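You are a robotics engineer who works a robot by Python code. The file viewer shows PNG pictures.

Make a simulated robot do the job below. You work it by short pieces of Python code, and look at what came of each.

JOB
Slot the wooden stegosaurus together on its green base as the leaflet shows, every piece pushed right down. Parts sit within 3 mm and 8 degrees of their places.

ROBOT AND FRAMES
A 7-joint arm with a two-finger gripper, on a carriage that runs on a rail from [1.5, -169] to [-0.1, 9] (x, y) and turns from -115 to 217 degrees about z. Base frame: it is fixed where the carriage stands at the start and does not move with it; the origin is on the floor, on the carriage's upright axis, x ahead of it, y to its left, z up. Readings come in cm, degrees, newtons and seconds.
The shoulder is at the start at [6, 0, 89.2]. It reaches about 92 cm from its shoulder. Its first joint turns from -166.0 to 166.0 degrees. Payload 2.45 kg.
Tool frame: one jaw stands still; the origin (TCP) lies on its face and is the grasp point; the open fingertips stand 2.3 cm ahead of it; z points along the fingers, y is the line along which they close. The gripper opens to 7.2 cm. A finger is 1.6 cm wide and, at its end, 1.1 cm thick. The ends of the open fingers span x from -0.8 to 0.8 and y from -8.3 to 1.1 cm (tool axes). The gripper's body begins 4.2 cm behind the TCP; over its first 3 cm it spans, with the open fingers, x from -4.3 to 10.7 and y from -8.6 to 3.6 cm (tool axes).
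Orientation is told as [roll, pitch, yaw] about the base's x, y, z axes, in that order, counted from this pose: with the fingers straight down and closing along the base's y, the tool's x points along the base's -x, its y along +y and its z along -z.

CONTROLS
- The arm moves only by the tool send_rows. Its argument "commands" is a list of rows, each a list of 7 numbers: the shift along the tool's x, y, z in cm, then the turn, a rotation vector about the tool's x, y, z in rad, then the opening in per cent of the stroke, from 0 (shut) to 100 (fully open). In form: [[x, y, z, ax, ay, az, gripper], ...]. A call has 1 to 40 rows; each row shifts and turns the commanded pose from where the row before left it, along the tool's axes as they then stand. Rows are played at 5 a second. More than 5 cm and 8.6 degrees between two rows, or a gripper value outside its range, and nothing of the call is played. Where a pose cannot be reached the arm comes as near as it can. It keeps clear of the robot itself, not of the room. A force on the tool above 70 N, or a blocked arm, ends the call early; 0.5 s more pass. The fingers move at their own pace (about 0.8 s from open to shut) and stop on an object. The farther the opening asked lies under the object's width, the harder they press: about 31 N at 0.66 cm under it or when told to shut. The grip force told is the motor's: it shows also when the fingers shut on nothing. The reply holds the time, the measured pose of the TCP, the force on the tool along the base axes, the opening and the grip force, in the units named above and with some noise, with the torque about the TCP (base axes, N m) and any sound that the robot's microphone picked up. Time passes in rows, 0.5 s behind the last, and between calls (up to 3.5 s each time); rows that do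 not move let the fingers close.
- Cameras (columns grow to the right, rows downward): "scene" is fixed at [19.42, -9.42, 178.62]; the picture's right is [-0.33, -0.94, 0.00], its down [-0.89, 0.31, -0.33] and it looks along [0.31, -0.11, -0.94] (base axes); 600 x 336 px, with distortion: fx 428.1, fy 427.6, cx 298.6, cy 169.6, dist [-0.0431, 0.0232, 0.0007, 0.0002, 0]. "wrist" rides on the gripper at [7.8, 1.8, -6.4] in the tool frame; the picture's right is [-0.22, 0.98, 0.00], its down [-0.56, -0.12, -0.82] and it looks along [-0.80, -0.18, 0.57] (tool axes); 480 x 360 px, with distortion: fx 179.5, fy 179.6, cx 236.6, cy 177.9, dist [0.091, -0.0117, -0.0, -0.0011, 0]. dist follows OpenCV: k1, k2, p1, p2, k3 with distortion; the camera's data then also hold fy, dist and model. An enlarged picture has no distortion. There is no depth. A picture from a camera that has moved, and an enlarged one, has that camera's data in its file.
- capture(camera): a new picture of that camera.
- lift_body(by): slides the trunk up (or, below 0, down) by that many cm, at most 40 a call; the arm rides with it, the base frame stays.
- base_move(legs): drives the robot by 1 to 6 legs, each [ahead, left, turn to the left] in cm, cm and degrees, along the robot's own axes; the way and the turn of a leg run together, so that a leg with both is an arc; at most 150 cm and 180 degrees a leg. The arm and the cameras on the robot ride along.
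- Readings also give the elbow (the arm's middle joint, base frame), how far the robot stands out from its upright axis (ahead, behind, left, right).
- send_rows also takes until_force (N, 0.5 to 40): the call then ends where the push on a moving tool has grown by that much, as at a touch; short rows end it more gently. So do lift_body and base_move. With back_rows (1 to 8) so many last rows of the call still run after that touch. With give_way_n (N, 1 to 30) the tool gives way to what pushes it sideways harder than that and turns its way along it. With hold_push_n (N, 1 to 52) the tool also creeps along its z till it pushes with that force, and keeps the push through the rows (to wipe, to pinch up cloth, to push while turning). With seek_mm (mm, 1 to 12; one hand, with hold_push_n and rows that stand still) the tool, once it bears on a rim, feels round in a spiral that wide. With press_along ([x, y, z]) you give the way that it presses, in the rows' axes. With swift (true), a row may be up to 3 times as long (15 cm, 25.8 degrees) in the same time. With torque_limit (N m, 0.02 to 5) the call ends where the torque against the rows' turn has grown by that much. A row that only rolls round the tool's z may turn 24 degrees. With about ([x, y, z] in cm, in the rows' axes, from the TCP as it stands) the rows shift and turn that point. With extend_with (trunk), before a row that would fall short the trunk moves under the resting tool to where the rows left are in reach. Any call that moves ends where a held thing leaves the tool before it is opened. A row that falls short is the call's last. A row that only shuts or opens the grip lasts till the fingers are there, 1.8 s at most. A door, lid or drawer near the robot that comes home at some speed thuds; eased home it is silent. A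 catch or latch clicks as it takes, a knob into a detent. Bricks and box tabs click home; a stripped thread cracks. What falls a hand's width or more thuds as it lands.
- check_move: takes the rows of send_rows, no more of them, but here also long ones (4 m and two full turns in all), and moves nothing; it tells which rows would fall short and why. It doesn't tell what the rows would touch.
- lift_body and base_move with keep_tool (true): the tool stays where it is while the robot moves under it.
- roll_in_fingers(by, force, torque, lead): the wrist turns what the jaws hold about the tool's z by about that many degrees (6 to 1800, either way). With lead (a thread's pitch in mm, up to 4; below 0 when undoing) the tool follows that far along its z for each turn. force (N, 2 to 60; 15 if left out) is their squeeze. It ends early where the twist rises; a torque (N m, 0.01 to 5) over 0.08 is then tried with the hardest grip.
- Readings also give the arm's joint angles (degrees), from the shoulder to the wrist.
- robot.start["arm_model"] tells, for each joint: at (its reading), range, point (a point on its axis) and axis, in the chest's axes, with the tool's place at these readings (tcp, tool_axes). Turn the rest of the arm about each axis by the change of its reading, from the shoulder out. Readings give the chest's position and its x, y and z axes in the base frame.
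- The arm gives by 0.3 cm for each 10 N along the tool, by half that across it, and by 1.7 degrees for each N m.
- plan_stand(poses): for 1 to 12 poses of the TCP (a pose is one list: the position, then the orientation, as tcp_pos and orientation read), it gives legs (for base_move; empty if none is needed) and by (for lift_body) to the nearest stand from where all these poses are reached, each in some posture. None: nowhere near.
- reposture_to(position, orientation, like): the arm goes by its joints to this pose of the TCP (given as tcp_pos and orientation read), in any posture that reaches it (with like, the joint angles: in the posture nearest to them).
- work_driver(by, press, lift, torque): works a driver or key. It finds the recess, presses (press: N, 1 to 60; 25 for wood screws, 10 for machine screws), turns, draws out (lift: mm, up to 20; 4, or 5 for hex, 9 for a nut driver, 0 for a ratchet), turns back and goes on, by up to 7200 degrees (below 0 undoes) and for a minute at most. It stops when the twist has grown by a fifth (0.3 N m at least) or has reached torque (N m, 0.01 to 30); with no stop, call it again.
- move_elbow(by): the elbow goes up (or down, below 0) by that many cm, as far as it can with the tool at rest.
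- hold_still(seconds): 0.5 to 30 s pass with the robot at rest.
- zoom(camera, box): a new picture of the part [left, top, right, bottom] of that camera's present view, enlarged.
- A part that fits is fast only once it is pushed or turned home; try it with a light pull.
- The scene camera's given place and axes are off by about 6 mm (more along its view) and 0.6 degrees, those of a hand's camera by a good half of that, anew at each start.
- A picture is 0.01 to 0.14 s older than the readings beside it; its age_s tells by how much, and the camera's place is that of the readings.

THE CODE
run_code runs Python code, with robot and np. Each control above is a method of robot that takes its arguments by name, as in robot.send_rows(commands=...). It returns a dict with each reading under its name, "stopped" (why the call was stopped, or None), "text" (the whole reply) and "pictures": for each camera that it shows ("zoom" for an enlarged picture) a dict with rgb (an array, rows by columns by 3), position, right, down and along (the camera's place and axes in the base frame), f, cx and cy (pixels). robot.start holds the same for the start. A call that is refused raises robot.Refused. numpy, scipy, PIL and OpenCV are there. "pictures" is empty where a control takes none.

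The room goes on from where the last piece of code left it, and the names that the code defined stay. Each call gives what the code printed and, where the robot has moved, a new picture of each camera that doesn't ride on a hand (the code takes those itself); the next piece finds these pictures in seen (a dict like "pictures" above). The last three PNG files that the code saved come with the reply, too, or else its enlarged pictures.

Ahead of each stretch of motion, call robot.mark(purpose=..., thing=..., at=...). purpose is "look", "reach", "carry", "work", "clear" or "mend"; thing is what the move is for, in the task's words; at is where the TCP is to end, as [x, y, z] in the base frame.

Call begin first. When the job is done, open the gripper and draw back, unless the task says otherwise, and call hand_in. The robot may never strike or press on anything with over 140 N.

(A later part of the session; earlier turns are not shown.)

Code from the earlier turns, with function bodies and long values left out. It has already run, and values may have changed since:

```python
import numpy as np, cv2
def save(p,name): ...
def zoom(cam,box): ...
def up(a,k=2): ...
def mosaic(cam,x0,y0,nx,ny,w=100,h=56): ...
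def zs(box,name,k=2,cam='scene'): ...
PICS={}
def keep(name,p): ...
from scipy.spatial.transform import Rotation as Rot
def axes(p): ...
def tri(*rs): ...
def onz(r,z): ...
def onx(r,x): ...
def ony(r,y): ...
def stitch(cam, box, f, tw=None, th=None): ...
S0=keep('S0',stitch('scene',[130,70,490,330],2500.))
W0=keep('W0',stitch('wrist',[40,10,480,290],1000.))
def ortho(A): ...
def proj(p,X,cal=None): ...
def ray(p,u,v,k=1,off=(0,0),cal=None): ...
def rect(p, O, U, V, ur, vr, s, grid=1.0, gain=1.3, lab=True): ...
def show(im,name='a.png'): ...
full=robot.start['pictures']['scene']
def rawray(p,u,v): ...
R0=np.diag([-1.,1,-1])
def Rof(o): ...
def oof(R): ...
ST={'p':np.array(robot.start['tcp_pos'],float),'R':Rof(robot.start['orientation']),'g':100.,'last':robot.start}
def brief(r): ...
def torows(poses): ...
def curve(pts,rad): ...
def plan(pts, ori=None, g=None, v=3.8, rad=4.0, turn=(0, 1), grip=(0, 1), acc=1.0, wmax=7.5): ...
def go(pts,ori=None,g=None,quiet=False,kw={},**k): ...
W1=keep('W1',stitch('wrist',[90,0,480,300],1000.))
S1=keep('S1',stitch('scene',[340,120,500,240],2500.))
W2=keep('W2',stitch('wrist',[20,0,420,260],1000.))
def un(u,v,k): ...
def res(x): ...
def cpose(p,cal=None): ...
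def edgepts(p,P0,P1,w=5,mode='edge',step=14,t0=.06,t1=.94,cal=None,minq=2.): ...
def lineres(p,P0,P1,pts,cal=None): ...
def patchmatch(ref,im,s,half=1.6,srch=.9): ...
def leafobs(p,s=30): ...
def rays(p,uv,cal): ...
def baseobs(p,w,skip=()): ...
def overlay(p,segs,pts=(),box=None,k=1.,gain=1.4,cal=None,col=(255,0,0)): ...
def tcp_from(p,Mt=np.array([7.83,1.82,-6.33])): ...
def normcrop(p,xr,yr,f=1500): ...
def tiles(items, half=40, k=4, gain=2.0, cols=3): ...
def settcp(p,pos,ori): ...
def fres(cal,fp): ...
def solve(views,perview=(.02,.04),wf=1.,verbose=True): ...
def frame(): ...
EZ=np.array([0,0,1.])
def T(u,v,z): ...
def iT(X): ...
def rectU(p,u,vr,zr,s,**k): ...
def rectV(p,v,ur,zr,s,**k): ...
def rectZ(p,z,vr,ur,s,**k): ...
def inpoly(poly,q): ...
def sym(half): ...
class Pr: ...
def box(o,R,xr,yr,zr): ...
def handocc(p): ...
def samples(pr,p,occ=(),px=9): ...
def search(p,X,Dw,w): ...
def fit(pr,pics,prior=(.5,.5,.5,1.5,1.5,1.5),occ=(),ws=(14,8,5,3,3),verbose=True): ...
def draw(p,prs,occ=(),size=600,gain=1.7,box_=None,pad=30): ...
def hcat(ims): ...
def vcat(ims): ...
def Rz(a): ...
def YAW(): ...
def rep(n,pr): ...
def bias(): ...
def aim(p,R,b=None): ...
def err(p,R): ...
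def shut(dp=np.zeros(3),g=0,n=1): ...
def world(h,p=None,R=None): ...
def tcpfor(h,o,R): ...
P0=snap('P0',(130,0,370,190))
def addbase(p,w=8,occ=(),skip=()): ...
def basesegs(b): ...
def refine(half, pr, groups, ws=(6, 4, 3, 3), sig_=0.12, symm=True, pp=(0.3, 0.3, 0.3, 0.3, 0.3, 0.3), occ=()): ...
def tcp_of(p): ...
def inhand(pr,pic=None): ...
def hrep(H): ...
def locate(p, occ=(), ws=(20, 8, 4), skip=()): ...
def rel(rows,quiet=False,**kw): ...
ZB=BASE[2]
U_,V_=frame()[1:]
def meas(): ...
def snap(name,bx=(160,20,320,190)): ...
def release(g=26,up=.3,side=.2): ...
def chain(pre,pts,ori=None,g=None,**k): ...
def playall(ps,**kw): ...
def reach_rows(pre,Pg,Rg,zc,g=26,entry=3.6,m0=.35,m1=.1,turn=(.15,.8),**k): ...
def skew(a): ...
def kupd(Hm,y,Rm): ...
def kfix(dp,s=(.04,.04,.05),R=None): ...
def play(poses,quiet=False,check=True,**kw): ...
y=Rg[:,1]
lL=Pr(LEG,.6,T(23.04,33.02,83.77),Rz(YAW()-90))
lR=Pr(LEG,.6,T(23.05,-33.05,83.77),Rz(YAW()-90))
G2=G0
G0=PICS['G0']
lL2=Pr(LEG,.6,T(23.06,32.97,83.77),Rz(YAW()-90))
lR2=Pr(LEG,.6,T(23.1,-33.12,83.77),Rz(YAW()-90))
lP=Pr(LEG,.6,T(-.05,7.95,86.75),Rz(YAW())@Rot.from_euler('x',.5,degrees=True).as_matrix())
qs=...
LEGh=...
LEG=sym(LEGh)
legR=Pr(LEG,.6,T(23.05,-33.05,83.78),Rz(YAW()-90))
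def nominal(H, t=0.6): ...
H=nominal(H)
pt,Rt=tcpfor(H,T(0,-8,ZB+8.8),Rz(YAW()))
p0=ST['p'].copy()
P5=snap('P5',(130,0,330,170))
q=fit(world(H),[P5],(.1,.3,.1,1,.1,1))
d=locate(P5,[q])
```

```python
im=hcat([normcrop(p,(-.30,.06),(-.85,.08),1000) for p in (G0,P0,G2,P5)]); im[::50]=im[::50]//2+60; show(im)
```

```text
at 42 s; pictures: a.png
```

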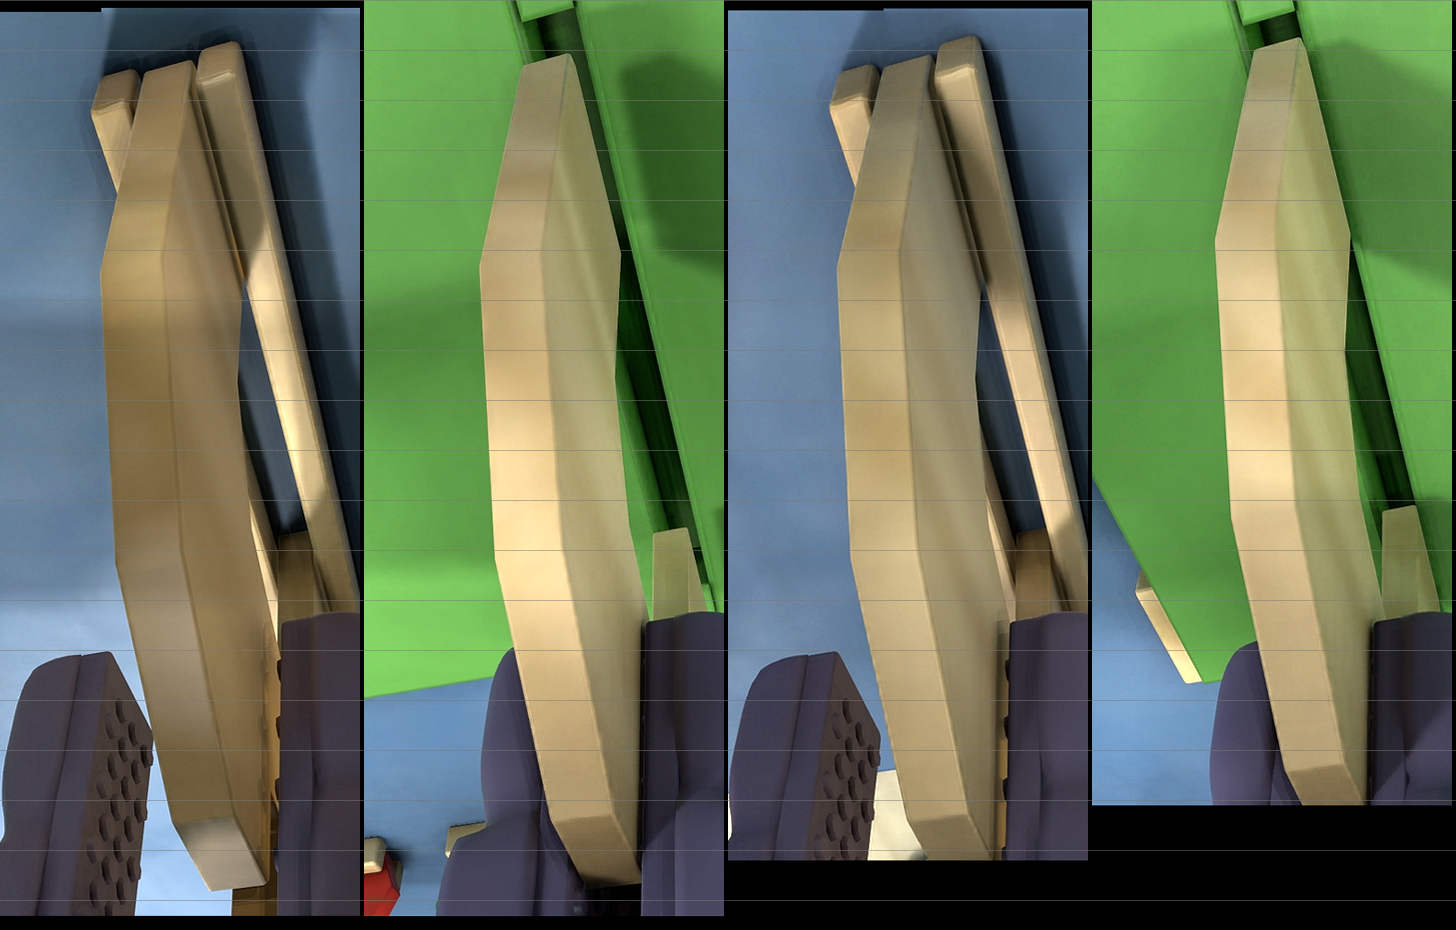

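```python
for pic,z0 in ((P0,-.85),(P5,-.45)):
    for pri in ((.3,.3,.3,1,.03,1),(.3,.3,.3,1,1,1)):
        h0=Pr(LEG,.6,[-.05,-.28,z0],R0); z=fit(world(h0,*tcp_of(pic)),[pic],pri,ws=(10,8,5,3,3)); hrep(inhand(z,pic)); print('   feet',iT(z.w([-4.5,0,-8.8])),iT(z.w([4.5,0,-8.8])))
    locate(pic,[z])
show(rectZ(P5,ZB,(-6,-10),(-6.5,6.5),70,grid=.5))
```

```text
fit d [ 0.03 -0.01 -0.04] [0.28 0.01 0.24] sd [0.01 0.01 0.02] [0.03 0.03 0.05] [(242, 0.53)]
  in hand [-0.08 -0.29 -0.81] [0.28 0.01 0.24]
   feet [-4.4   8.   77.75] [ 4.6   8.04 77.8 ]
 fit d [ 0.11 -0.02 -0.1 ] [0.39 0.54 0.32] sd [0.03 0.01 0.03] [0.05 0.18 0.06] [(240, 0.38)]
  in hand [-0.16 -0.3  -0.75] [0.39 0.54 0.32]
   feet [-4.41  8.   77.74] [ 4.59  8.04 77.71]
 true-reading [0.01 0.02 0.01] [0.02 0.05 0.01] {'far': (26, 0.2), 'near': (14, 0.1), 'left': (33, 0.1), 'mid': (28, 0.2), 'eLn': (2, 0.1)}
 fit d [ 0.06 -0.02 -0.27] [0.23 0.01 0.42] sd [0.01 0.01 0.04] [0.04 0.03 0.05] [(243, 0.53)]
  in hand [-0.11 -0.3  -0.18] [0.23 0.01 0.42]
   feet [-4.44 -7.98 77.05] [ 4.56 -7.92 77.02]
 fit d [ 0.17 -0.02 -0.24] [0.3  0.96 0.48] sd [0.03 0.01 0.03] [0.05 0.16 0.06] [(249, 0.46)]
  in hand [-0.22 -0.3  -0.21] [0.31 0.96 0.49]
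   feet [-4.48 -7.98 77.16] [ 4.52 -7.9  76.98]
 true-reading [0.07 0.04 0.03] [ 0.03 -0.06 -0.1 ] {'far': (28, 0.1), 'right': (30, 0.4), 'mid': (15, 0.2), 'eRn': (2, 0.5)}
at 42 s; pictures: a.png
```

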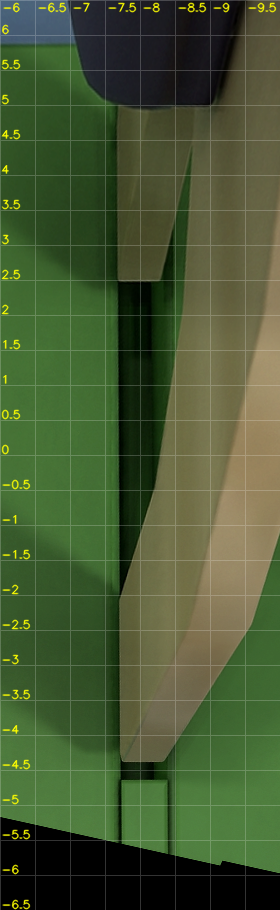

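```python
p=ST['p']-.10*U_-.10*V_; R=Rz(-.25)@ST['R']
kfix(np.array([.07,.04,.03])); p=ST['p']-.10*U_-.10*V_
ps=[(p,R,0),(p-.1*EZ,R,0)]+[(p-EZ*z,R,0) for z in (.35,.6,.9,1.2,1.45,1.7,1.9,1.9)]
r=play(ps,until_force=22)
P6=snap('P6',(150,0,300,170)); d=locate(P6,[world(Pr(LEG,.6,[-.1,-.3,-.2],R0))],skip=('eRn','eRf')); print('true tcp',iT(ST['p']+d)); show(normcrop(P6,(-.4,.3),(-.95,.0),900))
```

```text
fix [0.05 0.03 0.02] [ 0.01  0.02 -0.07]
t 44.0 tcp [38.22, -30.42, 83.95] ori [0.0, -0.1, 0.2] F [-2.1, -0.8, 6.6] M [-0.04, -0.11, 0.03] w 0.63 ff 30.3 stop None
   | joints allow a turn about the tool's z of: [350.0, -190.0]
   cmd [ 38.15 -30.4   83.77] [0.01 0.11 0.17] uvz [-0.07 -7.77 83.77]
 true-reading [ 0.11 -0.02  0.13] [-0.   -0.04 -0.03] {'far': (15, 0.0), 'right': (29, 0.1)}
true tcp [ 0.04 -7.79 83.91]
at 44 s; pictures: scene, a.png
```

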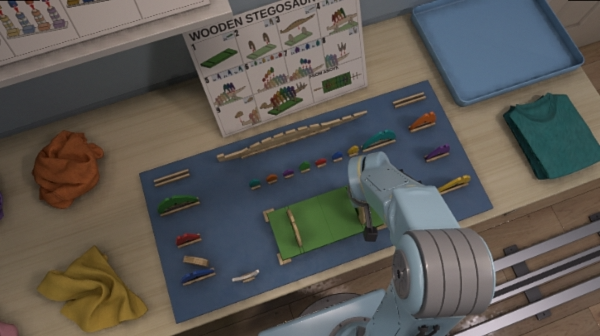

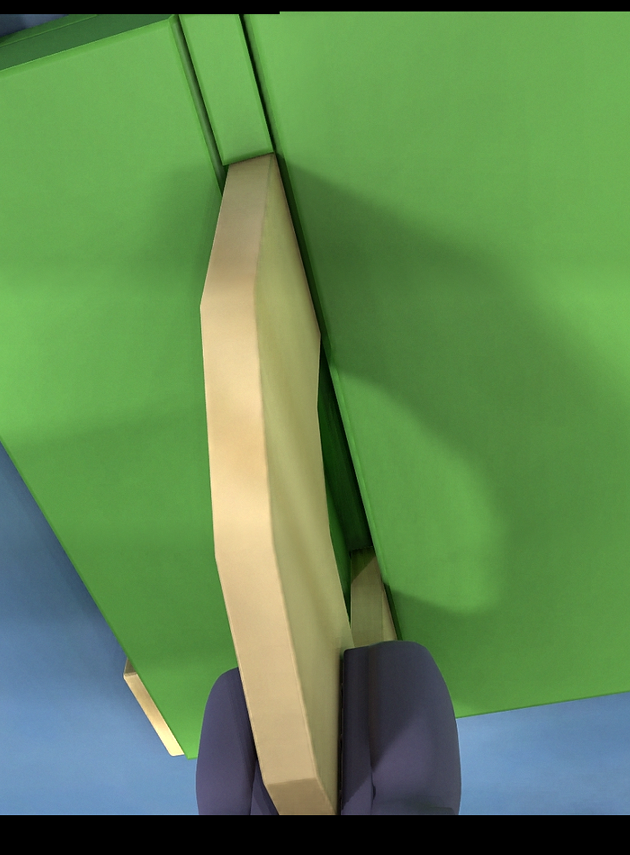

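```python
robot.mark(purpose='work',thing='press the hind leg piece home',at=(ST['p']+[0,0,.15]).tolist())
p=ST['p'].copy(); r=play([(p-.28*EZ,ST['R'],0)]*2)
show(vcat([rectU(x,22.7,(21,0),(74,82),62,gain=g) for x,g in ((S0,1.4),(W0,2),(W1,2))]),'a.png')
show(vcat([rectU(x,22.7,(0,-21),(74,82),62,gain=g) for x,g in ((S0,1.4),(W0,2))]),'b.png')
```

```text
t 44.5 tcp [38.21, -30.41, 83.94] ori [-0.1, -0.2, 0.2] F [-1.5, 0.0, 14.5] M [-0.02, -0.13, 0.02] w 0.63 ff 30.3 stop None
   | joints allow a turn about the tool's z of: [350.0, -190.0]
   cmd [ 38.15 -30.4   83.49] [0.01 0.11 0.17] uvz [-0.07 -7.77 83.49]
at 45 s; pictures: scene, a.png, b.png
```

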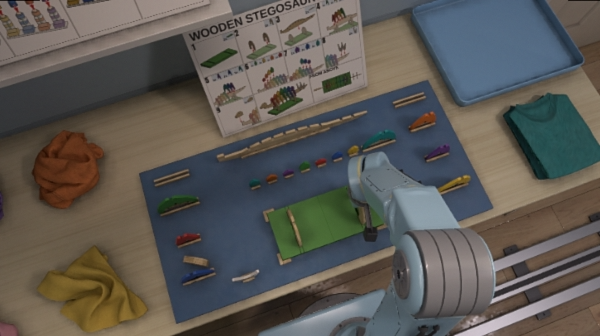

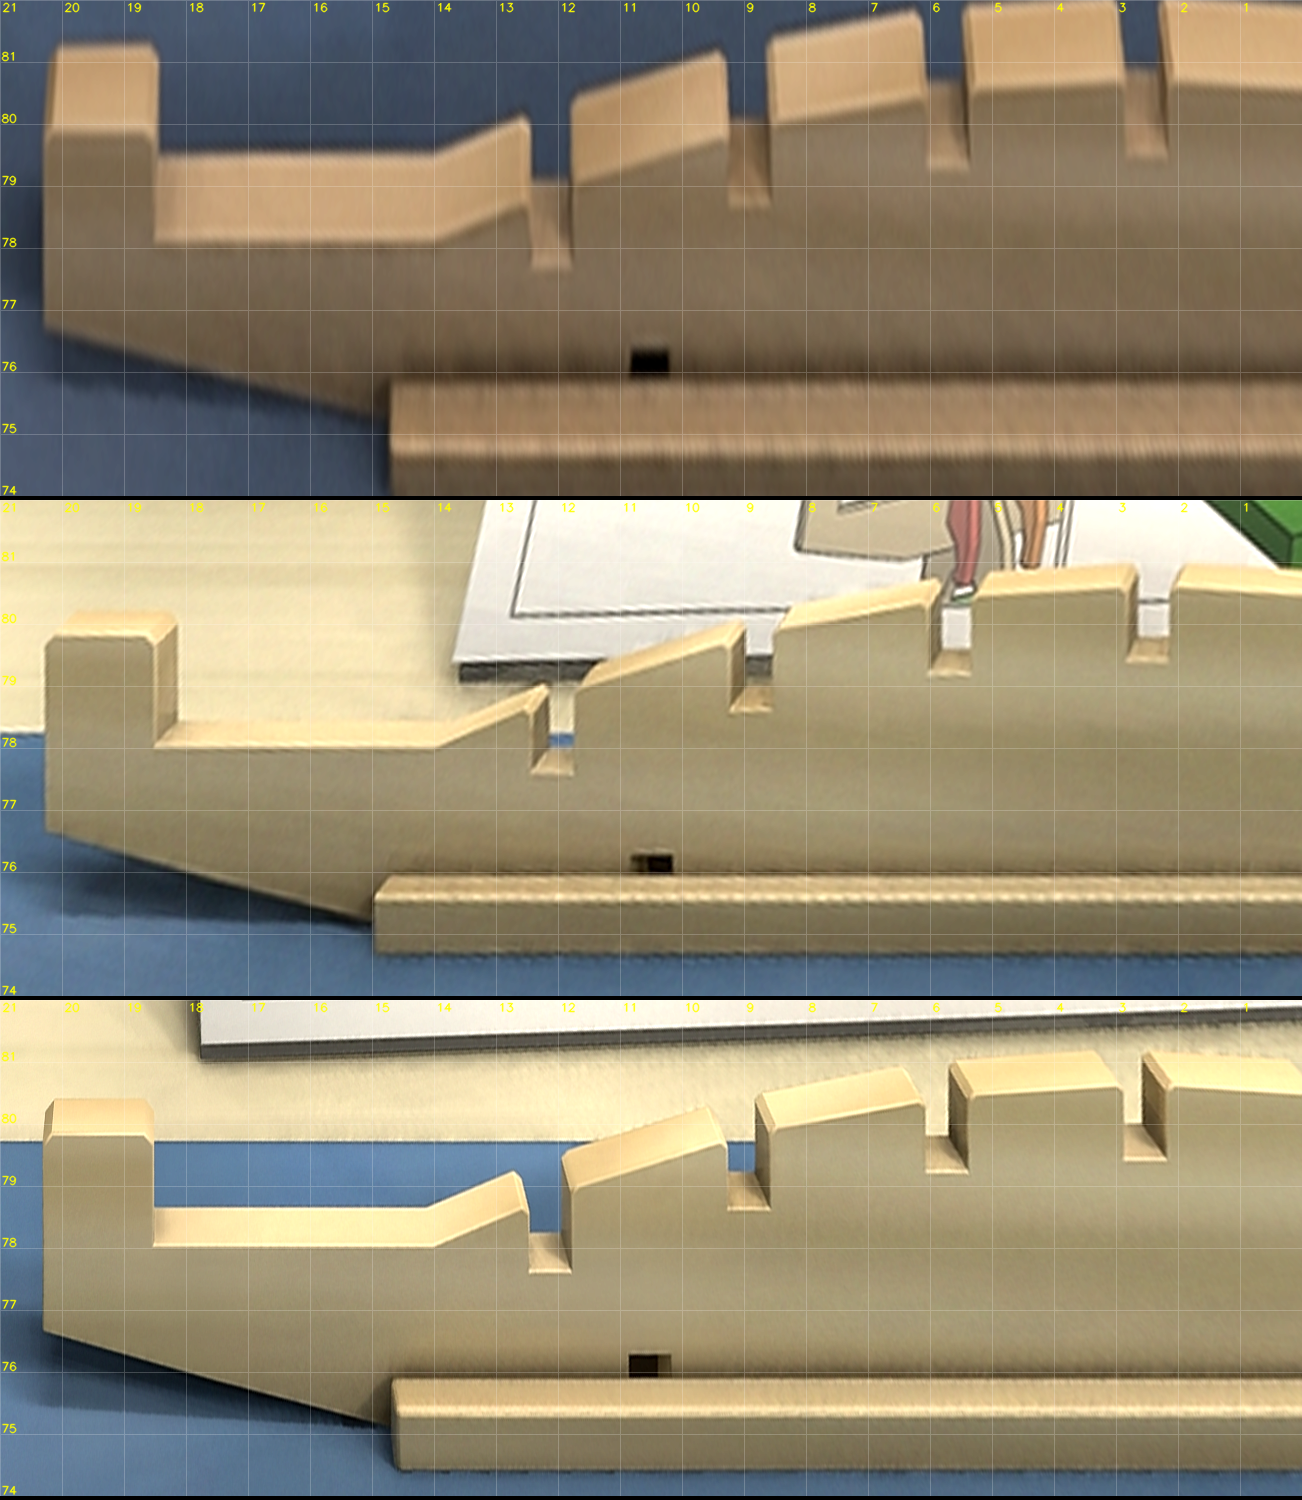

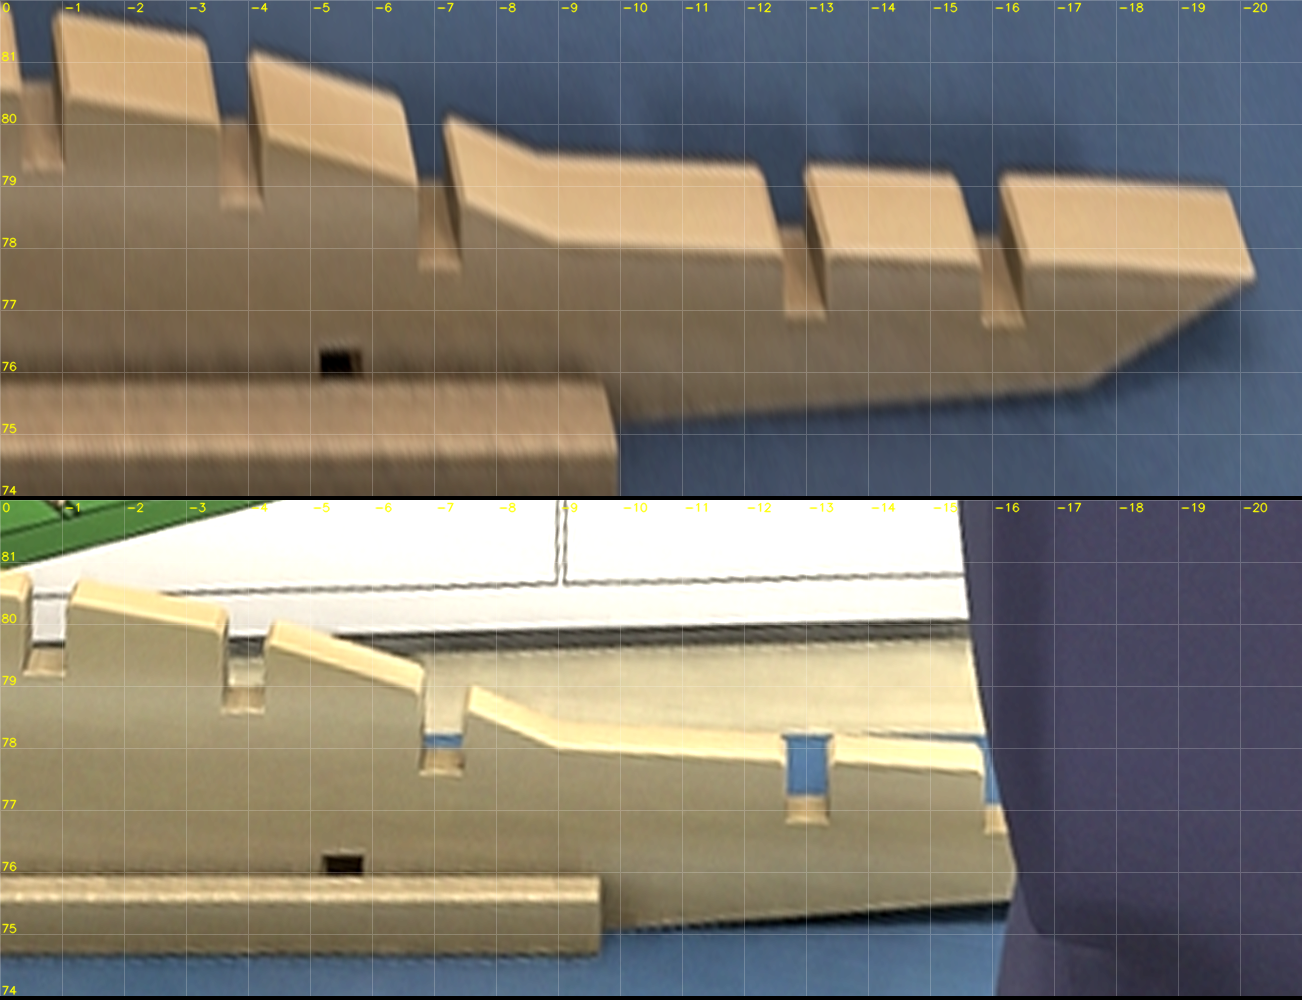

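```python
def notch(s,floor,za,zb,w=.34,c=.1):
    # from high s to low s
    return [(s+w+c,za),(s+w,za-.14),(s+w,floor),(s-w,floor),(s-w,zb-.14),(s-w-c,zb)]
z0=75.05; top=[(17.77,76.68),(17.77,79.7),(17.65,79.83),(16.1,79.83),(15.99,79.7),(15.99,78.03),(11.42,78.03)]
for s_,fl,za,zb in [(9.6,77.62,78.7,79.0),(6.4,78.63,79.72,79.95),(3.2,79.22,80.36,80.48),(0,79.42,80.6,80.6),(-3.2,79.22,80.48,80.36),(-6.4,78.63,79.95,79.72),(-9.6,77.62,79.0,78.7)]: top+=notch(s_,fl,za,zb)
top+=[(-11.45,78.03)]+notch(-15.5,76.83,77.86,77.82)+notch(-18.7,76.7,77.71,77.68)+[(-22.72,77.5),(-20.05,75.72),(-12.1,z0)]
for s_ in (-8,8): top+=[(s_-.44,z0),(s_-.34,z0+.14),(s_-.34,76.28),(s_+.34,76.28),(s_+.34,z0+.14),(s_+.44,z0)]
top+=[(12.1,z0)]
SP=np.array(top)-[0,z0]; SP[:,0]*=-1      # local x points to the tail
RP=Rz(YAW()-90)
spine=Pr(SP,.6,T(23.02,2.53,z0),RP)
def rails(pr,x0,x1,zb):
    return [box(pr.o,pr.R,(x0,x1),(a,b),(zb-.1,zb+.9)) for a,b in ((.33,.95),(-.95,-.33))]
spine=fit(spine,[S0,W0,W1],(.2,.2,.2,.3,.2,.3),occ=rails(spine,-12.2,12.2,0),ws=(6,4,3,3)); rep('spine',spine)
show(vcat([draw(p,[spine],size=1300) for p in (S0,W0)]),'b.png')
Pg=spine.w([0,.3,4.1]); Rg=Rof([0,0,-90+YAW()]); print(iT(Pg))
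robot.mark(purpose='clear',thing='hind leg piece',at=(ST['p']+[0,0,.4]).tolist())
r=play(release(up=.42),quiet=True)
robot.mark(purpose='reach',thing='spine',at=Pg.tolist())
r=play(reach_rows([],Pg,Rg,89.5,entry=6,m0=.4,m1=.15,turn=(.15,.72)))
G3=snap('G3',(170,0,290,180)); q=fit(spine,[G3],(.1,.3,.1,.5,.05,.3),occ=rails(spine,-12.2,12.2,0)); rep('spine',q); hrep(inhand(q)); show(draw(G3,[q],size=800))
```

```text
fit d [ 0.01  0.02 -0.04] [0.03 0.04 0.03] sd [0.01 0.01 0.01] [0.11 0.04 0.03] [(266, 0.27), (177, 0.27), (334, 0.26)]
spine uvz [23.036, 2.52, 75.007] rpy [  0.03   0.04 -89.97]
[23.33  2.52 79.11]
t 51.4 tcp [61.58, -19.8, 79.0] ori [0.1, 0.0, -89.4] F [-0.2, 0.8, 0.0] M [-0.01, -0.04, 0.03] w 1.88 ff 0.0 stop None
   | joints allow a turn about the tool's z of: [200.0, -280.0]
   cmd [ 61.62 -19.92  79.1 ] [  0.    -0.01 -89.54] uvz [23.47  2.53 79.1 ]
 fit d [0.03 0.06 0.09] [0.06 0.02 0.14] sd [0.01 0.01 0.01] [0.14 0.05 0.06] [(192, 0.74)]
spine uvz [23.097, 2.491, 75.102] rpy [  0.09   0.05 -89.83]
  in hand [-0.04 -0.38  3.99] [-0.01  0.05  0.  ]
at 51 s; pictures: scene, b.png, a.png
```

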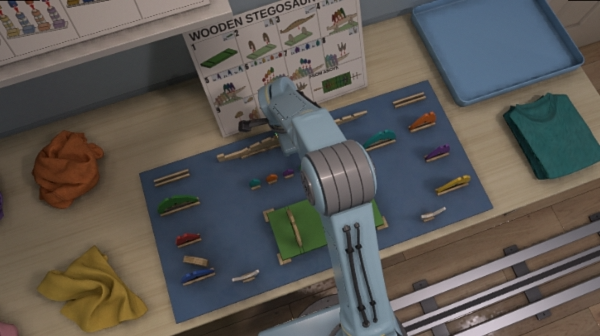

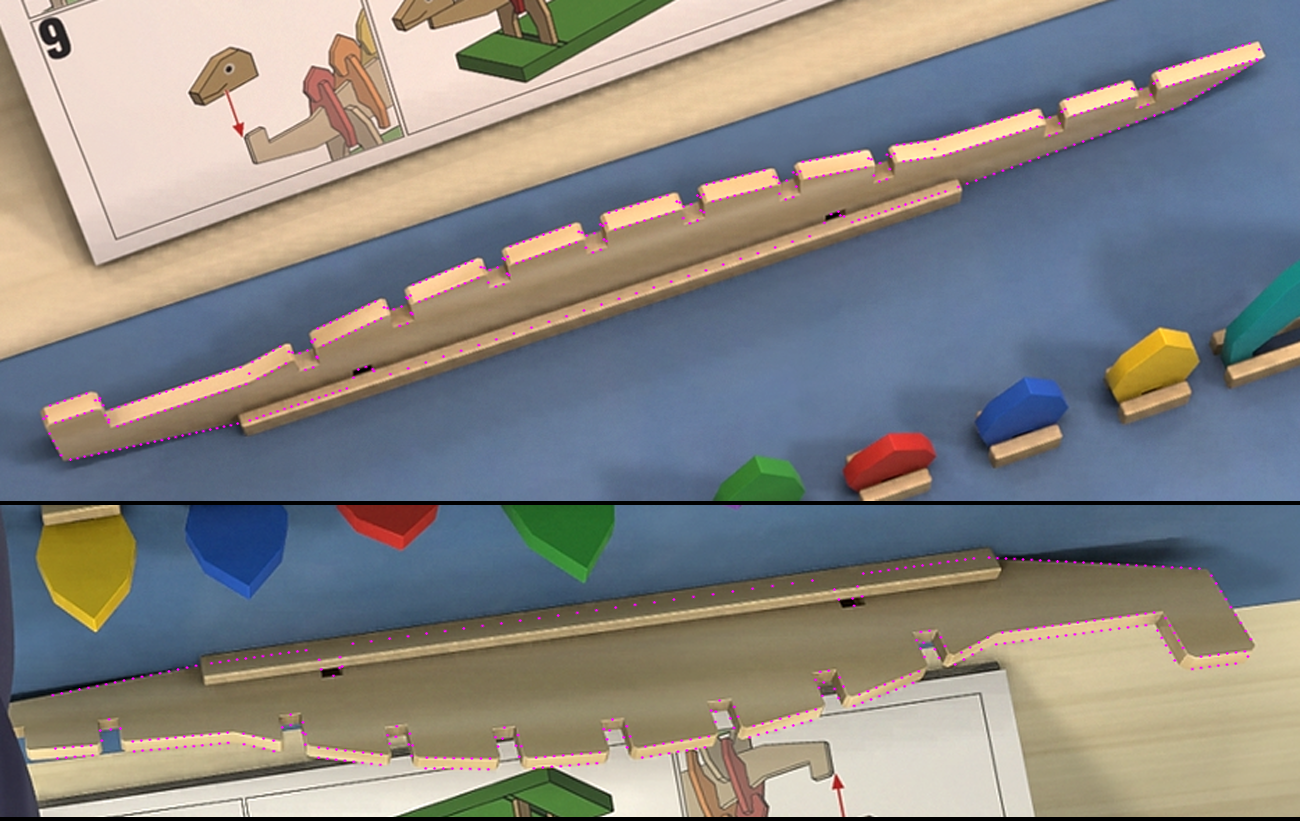

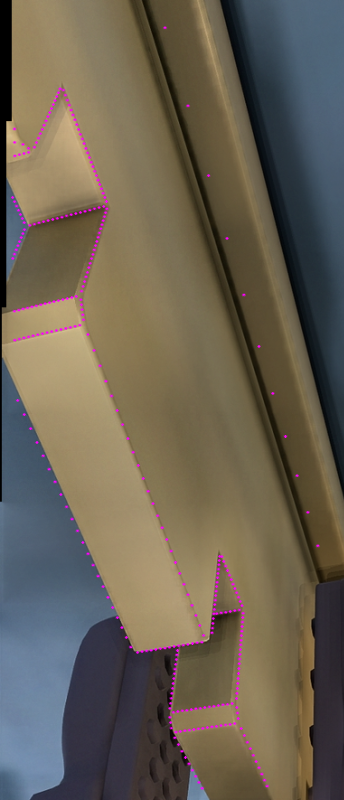

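```python
kfix(-.06*U_+.02*V_-.05*EZ,(.05,.05,.08))
r=shut(-.07*Rg[:,1],0,3)
def ssnap(name,X,half=(50,28)):
    K=np.array([[full['f'],0,full['cx']],[0,full['fy'],full['cy']],[0,0,1]]); o,R=cpose(S0)
    uv=cv2.projectPoints(((np.atleast_2d(X)-o)@R).reshape(-1,1,3),np.zeros(3),np.zeros(3),K,np.array(full['dist']))[0].reshape(-1,2)
    lo=uv.min(0)-12;hi=uv.max(0)+12; c=(lo+hi)/2; h=np.maximum((hi-lo)/2,half)
    return keep(name,stitch('scene',[int(max(0,c[0]-h[0])),int(max(0,c[1]-h[1])),int(min(600,c[0]+h[0])),int(min(336,c[1]+h[1]))],2500.))
legF=Pr(LEG,.6,T(0,8,84.4),Rz(YAW())); legH=Pr(LEG,.6,T(0,-8,84.4),Rz(YAW()))
BOX=box(T(0,0,0),Rz(YAW()),(-6,6),(-13,13),(74.8,ZB))
S2=ssnap('S2',[T(0,8,80)]); qF=fit(legF,[S2],(.05,.2,.03,2,.3,.5),occ=[BOX],ws=(6,4,3,3)); rep('legF',qF); show(draw(S2,[qF],occ=[BOX],size=700))
G4=snap('G4',(130,0,290,180)); q=fit(q,[G4],(.1,.3,.1,.5,.05,.3),occ=rails(spine,-12.2,12.2,0)); rep('spine',q); hrep(inhand(q))
```

```text
fix [-0.02  0.01 -0.01] [-0.01  0.02  0.03]
t 52.8 tcp [61.5, -19.89, 78.95] ori [0.0, 0.0, -89.5] F [-1.9, 0.6, 0.1] M [0.02, 0.09, -0.03] w 0.58 ff 31.1 stop None
   | mean force: [-2.46, -0.33, -0.19]
   | joints allow a turn about the tool's z of: [200.0, -280.0]
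   cmd [ 61.53 -19.91  79.08] [ -0.02  -0.03 -89.51] uvz [23.38  2.54 79.08]
 fit d [-0.06  0.02 -0.  ] [0.02 0.04 0.17] sd [0.02 0.01 0.03] [0.24 0.27 0.19] [(58, 0.18)]
legF uvz [-0.059, 8.017, 84.396] rpy [0.02 0.04 0.17]
 fit d [ 0.04  0.01 -0.07] [-0.08 -0.06 -0.25] sd [0.01 0.01 0.01] [0.12 0.05 0.05] [(258, 0.74)]
spine uvz [23.111, 2.455, 75.036] rpy [  0.01  -0.01 -90.08]
  in hand [-0.08 -0.27  4.05] [ 0.01 -0.01 -0.15]
at 53 s; pictures: scene, a.png
```

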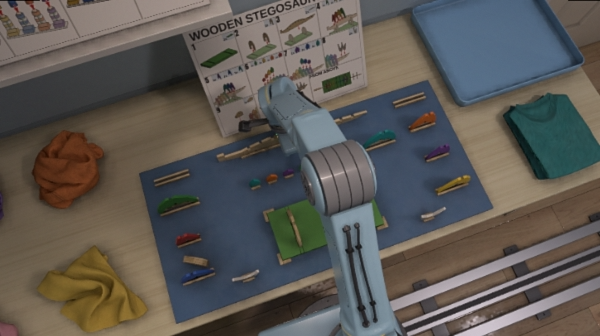

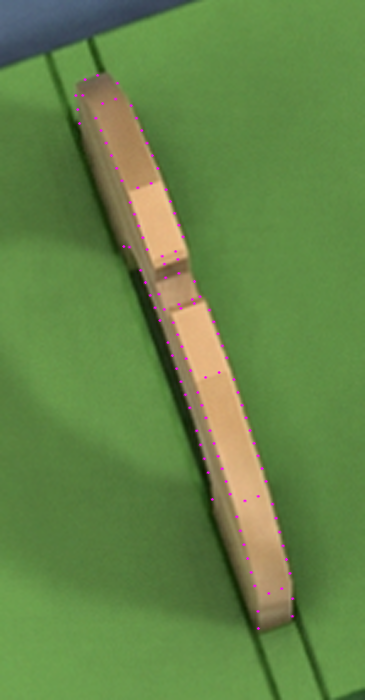

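```python
H=Pr(SP,.6,[-.04,-.29,4.05],R0@Rot.from_euler('xyz',[0,0,-.1],degrees=True).as_matrix())
ZS=84.4-1.21-1.23
pt,Rt=tcpfor(H,T(-.03,0,84.4),RP); print(pt,oof(Rt))
robot.mark(purpose='carry',thing='spine',at=(pt-2.44*EZ).tolist())
p0=ST['p'].copy()
r=go([[p0[0],p0[1],91.3],[pt[0],pt[1],91.3],pt+.8*EZ],oof(Rt),0,turn=(.3,.8),rad=4,acc=.6,v=3.2)
P7=snap('P7',(90,0,380,200)); 
q=fit(world(H),[P7],(.1,.1,.3,1,.5,.5)); rep('spine',q); hrep(inhand(q))
d=locate(P7,[q,legF,legH])
qF=fit(legF,[P7],(.15,.15,.05,2,.3,.5),occ=[BOX,q]); rep('legF',qF)
qH=fit(legH,[P7],(.15,.15,.05,2,.3,.5),occ=[BOX,q]); rep('legH',qH)
show(draw(P7,[q,qF,qH],occ=[BOX],size=1100,box_=[0,0,3000,3000]))
```

```text
[ 38.43 -22.58  88.45] [  0.     0.   -89.46]
t 56.5 tcp [38.36, -22.56, 89.31] ori [0.1, 0.0, -89.4] F [1.1, -0.3, -0.4] M [0.0, 0.01, 0.0] w 0.58 ff 31.1 stop None
   | joints allow a turn about the tool's z of: [100.0, -250.0]
   cmd [ 38.42 -22.58  89.25] [  0.01   0.01 -89.46] uvz [ 0.25  0.04 89.25]
 fit d [0.09 0.03 0.04] [ 0.02 -0.55  0.21] sd [0.01 0.01 0.01] [0.06 0.11 0.05] [(281, 0.92)]
spine uvz [0.006, -0.092, 85.245] rpy [  0.11  -0.55 -89.73]
  in hand [-0.13 -0.26  4.01] [ 0.01 -0.55  0.11]
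 true-reading [-0.08 -0.04  0.04] [ 0.    0.02 -0.09] {'far': (43, 0.3), 'near': (21, 0.2), 'mid': (27, 0.2), 'eRf': (1, 1.9)}
Traceback (most recent call last):
  File "code48", line 11, in <module>
    qF=fit(legF,[P7],(.15,.15,.05,2,.3,.5),occ=[BOX,q]); rep('legF',qF)
  File "code23", line 79, in fit
    s=least_squares(res,x,x_scale=sg); x=s.x
  File "code23", line 78, in res
    r=np.concatenate(raw(x))/max(.7,w/4); return np.r_[np.sign(r)*np.sqrt(2*np.log1p(r*r/2))*.5,x/sg]
      ~~~~~~~~~~~~~~^^^^^^^^
ValueError: need at least one array to concatenate
at 57 s; pictures: scene, 335_zoom.png, 336_zoom.png, 337_zoom.png
```

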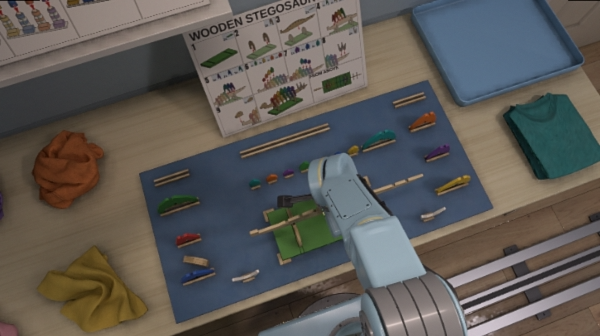

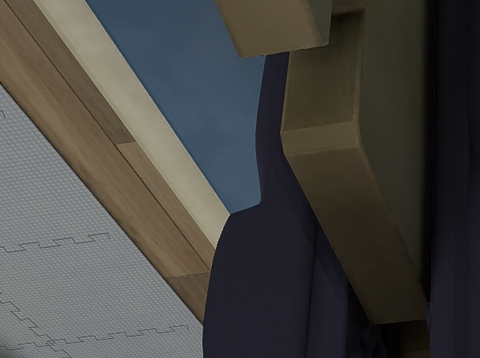

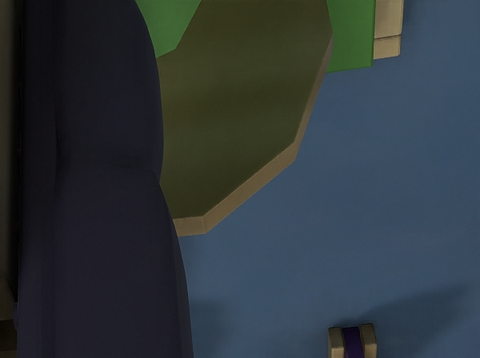

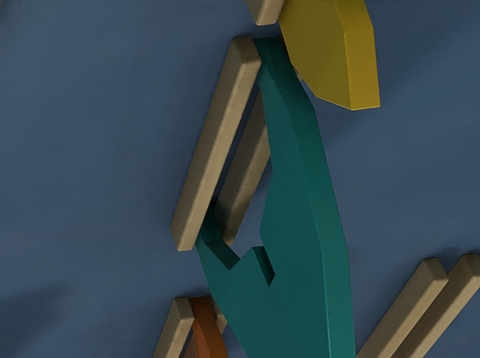

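```python
S3=ssnap('S3',[T(0,19,88),T(0,-23,88),T(-6,8,77),T(6,8,77)])
hp,hR=meas(); ARM=[box(hp,hR,(-8,12),(-9,5),(-30,-4))]
qs_=fit(q,[S3],(.2,.2,.1,.05,.3,.5),occ=ARM,ws=(6,4,3,3)); rep('spine scene',qs_)
qb=fit(q,[S3,P7],(.2,.2,.2,.5,.5,.5),occ=ARM,ws=(6,4,3,3)); rep('spine both',qb)
print('notches',iT(qb.w([-8,0,0])),iT(qb.w([8,0,0])))
qF=fit(legF,[S3],(.1,.15,.03,1,.3,.5),occ=[BOX,qb]+ARM,ws=(6,4,3,3)); rep('legF',qF)
qH=fit(legH,[P7],(.15,.15,.05,1,.3,.5),occ=[BOX,q],ws=(8,5,3,3)); rep('legH',qH)
show(draw(S3,[qb,qF],occ=[BOX]+ARM,size=1300),'b.png')
show(draw(P7,[qb,qH],occ=[BOX],size=1000,box_=[0,0,3000,3000]))
```

```text
fit d [-0.08 -0.03  0.03] [-0.   -0.08  0.05] sd [0.02 0.02 0.08] [0.05 0.24 0.06] [(73, 0.3)]
spine scene uvz [-0.02, -0.008, 85.271] rpy [  0.11  -0.63 -89.68]
 fit d [-0.08 -0.03  0.03] [-0.15 -0.11  0.05] sd [0.02 0.03 0.13] [0.29 0.38 0.08] [(73, 0.27)]
spine both uvz [-0.028, -0.008, 85.277] rpy [ -0.04  -0.66 -89.68]
notches [-0.07  7.99 85.18] [ 0.02 -8.01 85.37]
Traceback (most recent call last):
  File "code49", line 7, in <module>
    qF=fit(legF,[S3],(.1,.15,.03,1,.3,.5),occ=[BOX,qb]+ARM,ws=(6,4,3,3)); rep('legF',qF)
  File "code23", line 79, in fit
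    s=least_squares(res,x,x_scale=sg); x=s.x
  File "code23", line 78, in res
    r=np.concatenate(raw(x))/max(.7,w/4); return np.r_[np.sign(r)*np.sqrt(2*np.log1p(r*r/2))*.5,x/sg]
      ~~~~~~~~~~~~~~^^^^^^^^
ValueError: need at least one array to concatenate
at 57 s; pictures: 342_zoom.png, 343_zoom.png, 344_zoom.png
```

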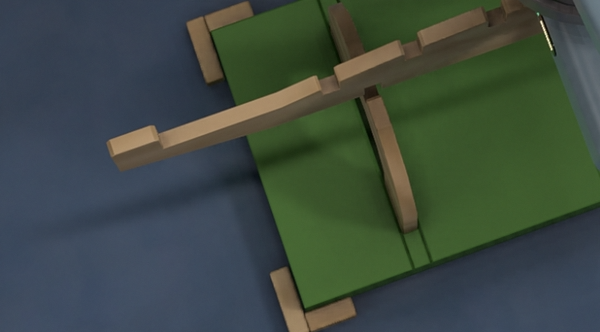

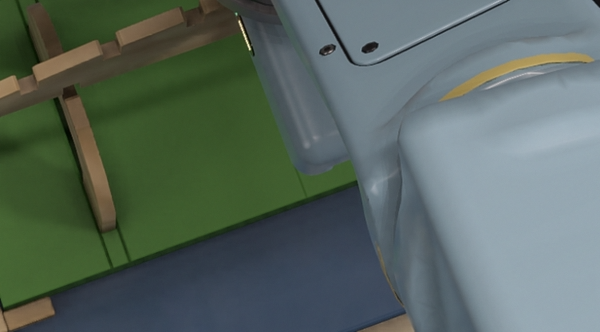

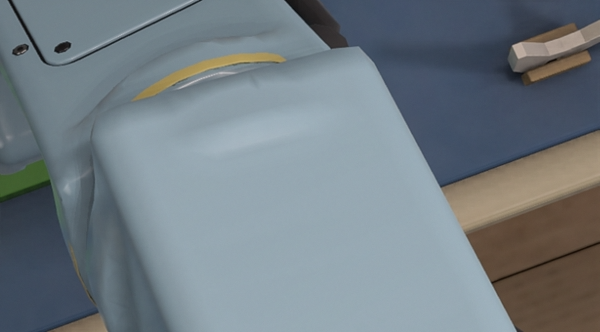

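```python
_ho=handocc
def handocc(p): return (_ho(p) if 'tcp' in p else [])+p.get('occ',[])
S3['occ']=[box(hp,hR,(-7,3),(-9,5),(-30,-4)),box(hp,hR,(0,11),(0,4),(-9,-4))]
qs_=fit(q,[S3],(.2,.2,.1,.05,.3,.5),ws=(6,4,3,3)); rep('spine scene',qs_)
qb=fit(q,[S3,P7],(.2,.2,.2,.5,.5,.5),ws=(6,4,3,3)); rep('spine both',qb)
print('notches',iT(qb.w([-8,0,0])),iT(qb.w([8,0,0])))
qF=fit(legF,[S3],(.1,.15,.03,1,.3,.5),occ=[BOX,qb],ws=(6,4,3,3)); rep('legF',qF)
qH=fit(legH,[P7],(.15,.15,.05,1,.3,.5),occ=[BOX,q],ws=(8,5,3,3)); rep('legH',qH)
show(draw(S3,[qb,qF],occ=[BOX],size=1300),'b.png')
show(draw(P7,[qb,qH],occ=[BOX],size=1000,box_=[0,0,3000,3000]))
```

```text
fit d [-0.07 -0.09  0.03] [ 0.    0.07 -0.12] sd [0.02 0.02 0.08] [0.05 0.19 0.05] [(155, 0.3)]
spine scene uvz [-0.081, -0.022, 85.273] rpy [  0.12  -0.48 -89.84]
 fit d [ 0.05  0.   -0.  ] [ 0.04 -0.42  0.12] sd [0.01 0.01 0.01] [0.05 0.06 0.02] [(148, 0.8), (279, 0.89)]
spine both uvz [0.007, -0.14, 85.244] rpy [  0.15  -0.97 -89.61]
notches [-0.05  7.86 85.11] [ 0.06 -8.14 85.38]
 fit d [-0.07  0.01 -0.  ] [0.02 0.01 0.15] sd [0.03 0.02 0.03] [0.3  0.29 0.3 ] [(36, 0.21)]
legF uvz [-0.067, 8.015, 84.399] rpy [0.02 0.01 0.15]
 fit d [ 0.08  0.09 -0.03] [-0.71 -0.02 -0.02] sd [0.02 0.06 0.04] [0.42 0.16 0.42] [(73, 0.31)]
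legH uvz [0.082, -7.912, 84.37] rpy [-0.71 -0.02 -0.02]
at 57 s; pictures: b.png, a.png
```

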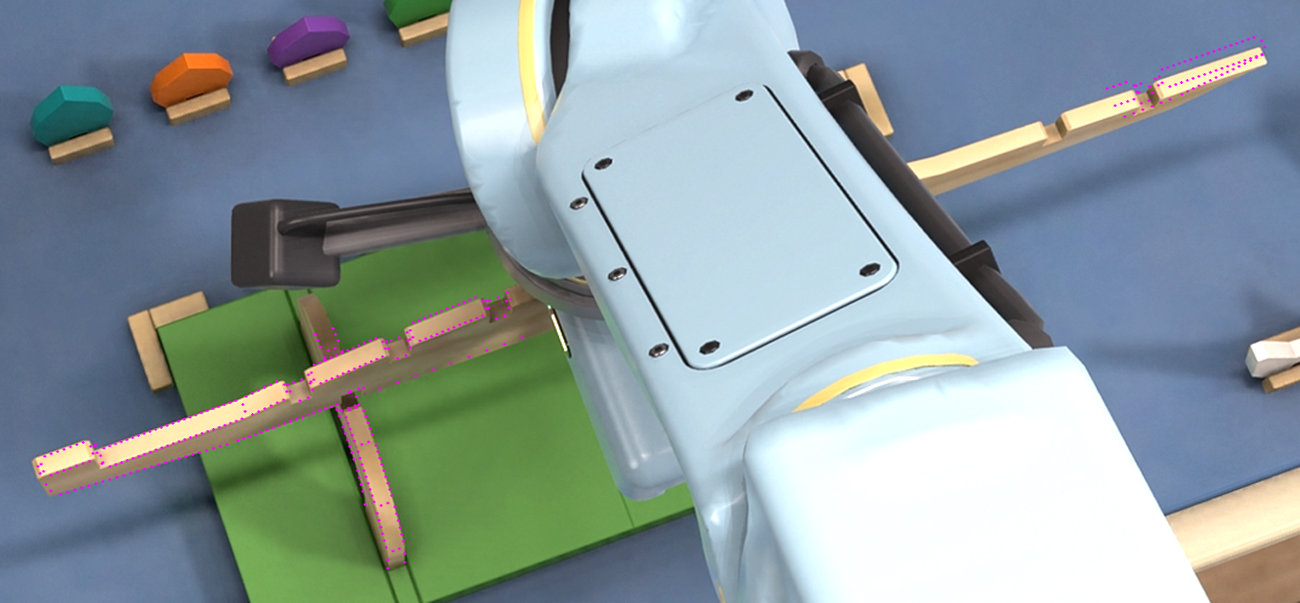

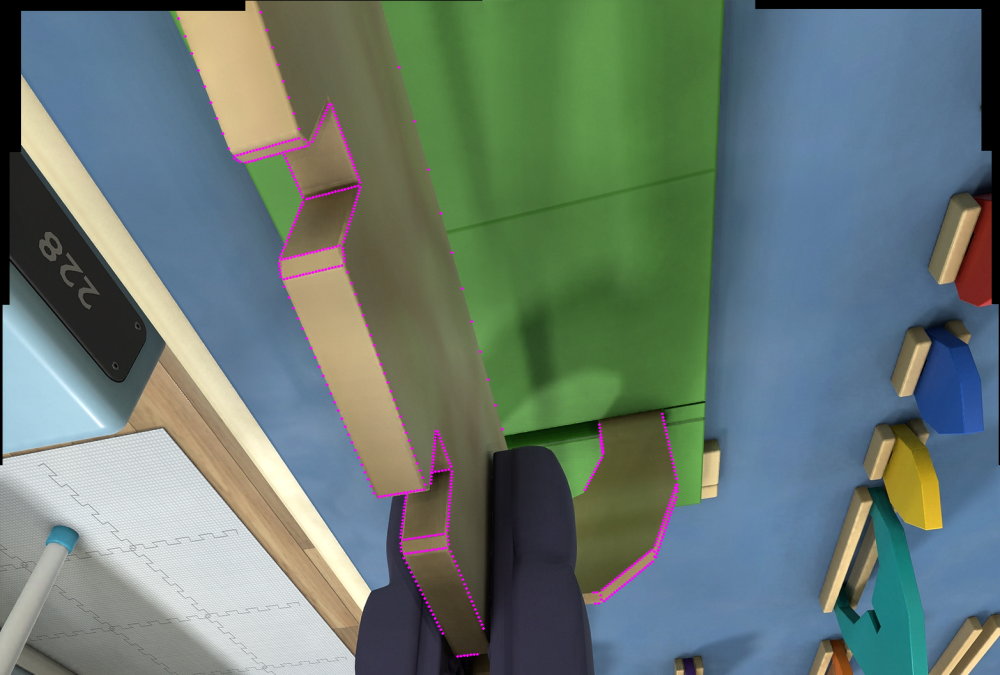

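```python
kfix(np.array([-.08,-.03,.03]))
print(iT(ST['p']))
p=ST['p']+.045*U_+.04*V_; R=ST['R']
def down(p,R,zs,g=0): return [(p-EZ*z,R,g) for z in zs]
r=play(down(p,R,(.25,.6,1.0,1.4,1.75,2.1,2.45,2.8,3.1,3.35,3.5,3.5)),until_force=14)
S4=ssnap('S4',[T(0,19,88),T(0,-23,88),T(-6,8,77),T(6,8,77)]); hp,hR=meas()
def armocc(): 
    hp,hR=meas(); return [box(hp,hR,(-5,3),(-9,5),(-25,-4)),box(hp,hR,(0,11),(0,4),(-9,-4))]
S4['occ']=armocc()
q=fit(Pr(SP,.6,T(-.03,0,ZS),RP),[S4],(.2,.2,.3,.05,.3,.5),ws=(6,4,3,3),occ=[legF,legH]); rep('spine scene',q)
show(draw(S4,[q,legF],occ=[BOX],size=1300))
```

```text
fix [-0.03 -0.01  0.01] [ 0.01 -0.01  0.03]
[ 0.23  0.02 89.26]
t 59.1 tcp [38.54, -22.59, 85.98] ori [0.1, 0.0, -89.5] F [-0.7, 0.0, 5.3] M [0.01, 0.04, 0.01] w 0.58 ff 30.9 stop None
   | joints allow a turn about the tool's z of: [250.0, -300.0]
   cmd [ 38.44 -22.55  85.76] [  0.02   0.02 -89.43] uvz [ 0.27  0.06 85.76]
 fit d [-0.04  0.02  0.19] [ 0.01 -0.1   0.02] sd [0.02 0.02 0.11] [0.05 0.22 0.05] [(210, 0.17)]
spine scene uvz [-0.014, 0.041, 82.148] rpy [  0.01  -0.1  -89.98]
at 59 s; pictures: scene, a.png
```

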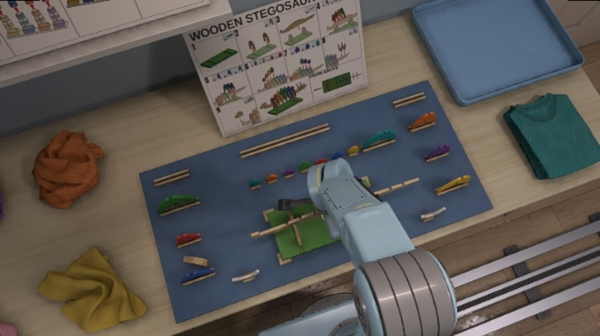

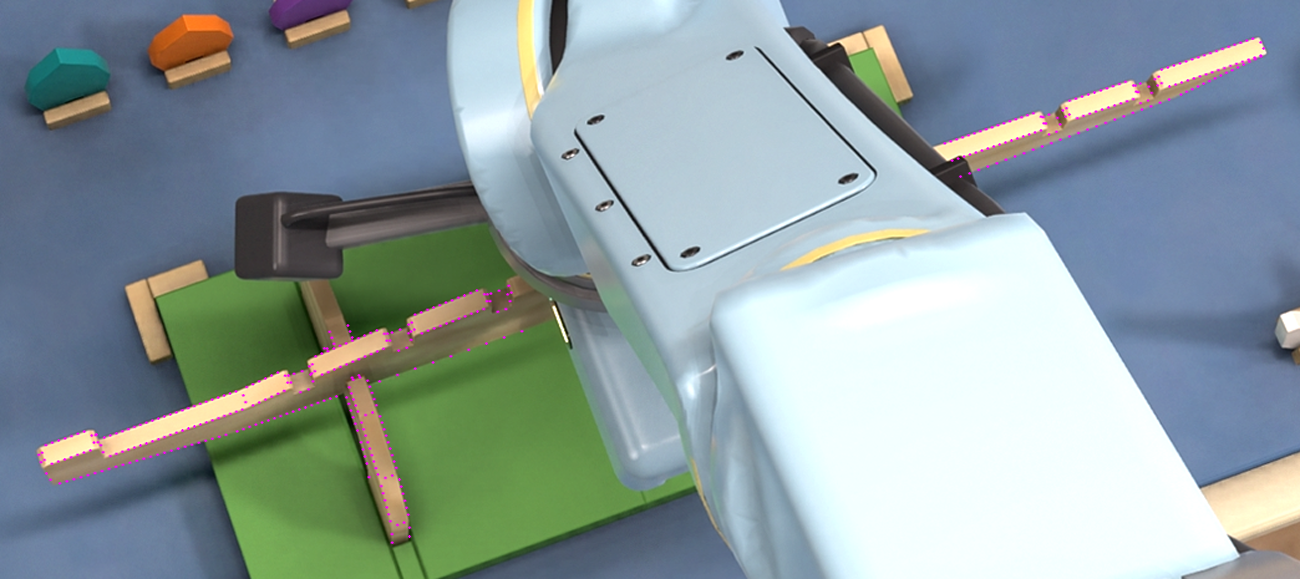

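```python
robot.mark(purpose='work',thing='press the spine home',at=(ST['p']+[0,0,.15]).tolist())
p=ST['p'].copy(); r=play([(p-.3*EZ,ST['R'],0)]*2)
for k,n in (('S0',0),('W0',0),('W1',0),('W2',0)): pass
def rU(p,u,v,g,h=5.6,s=52): return rectU(p,u,(v+h,v-h),(74.5,83),s,gain=g)
show(vcat([hcat([rU(S0,14.7,33,1.8),rU(W2,15.3,33,2.5)]),hcat([rU(S0,5.7,33,1.8),rU(W2,6.3,33,2.5)]),hcat([rU(S0,-3.3,33,1.8),rU(S0,14.7,-20.7,1.8)])]),'a.png')
show(vcat([hcat([rU(S1,u,-33,1.6),rU(W0,u,-33,2.2)]) for u in (14.7,5.7,-3.3)]),'b.png')
```

```text
t 59.6 tcp [38.54, -22.59, 85.98] ori [0.2, 0.0, -89.5] F [-1.0, 0.2, 14.5] M [0.0, 0.1, 0.01] w 0.58 ff 30.2 stop None
   | joints allow a turn about the tool's z of: [250.0, -300.0]
   cmd [ 38.44 -22.55  85.46] [  0.02   0.02 -89.43] uvz [ 0.27  0.06 85.46]
at 60 s; pictures: scene, a.png, b.png
```

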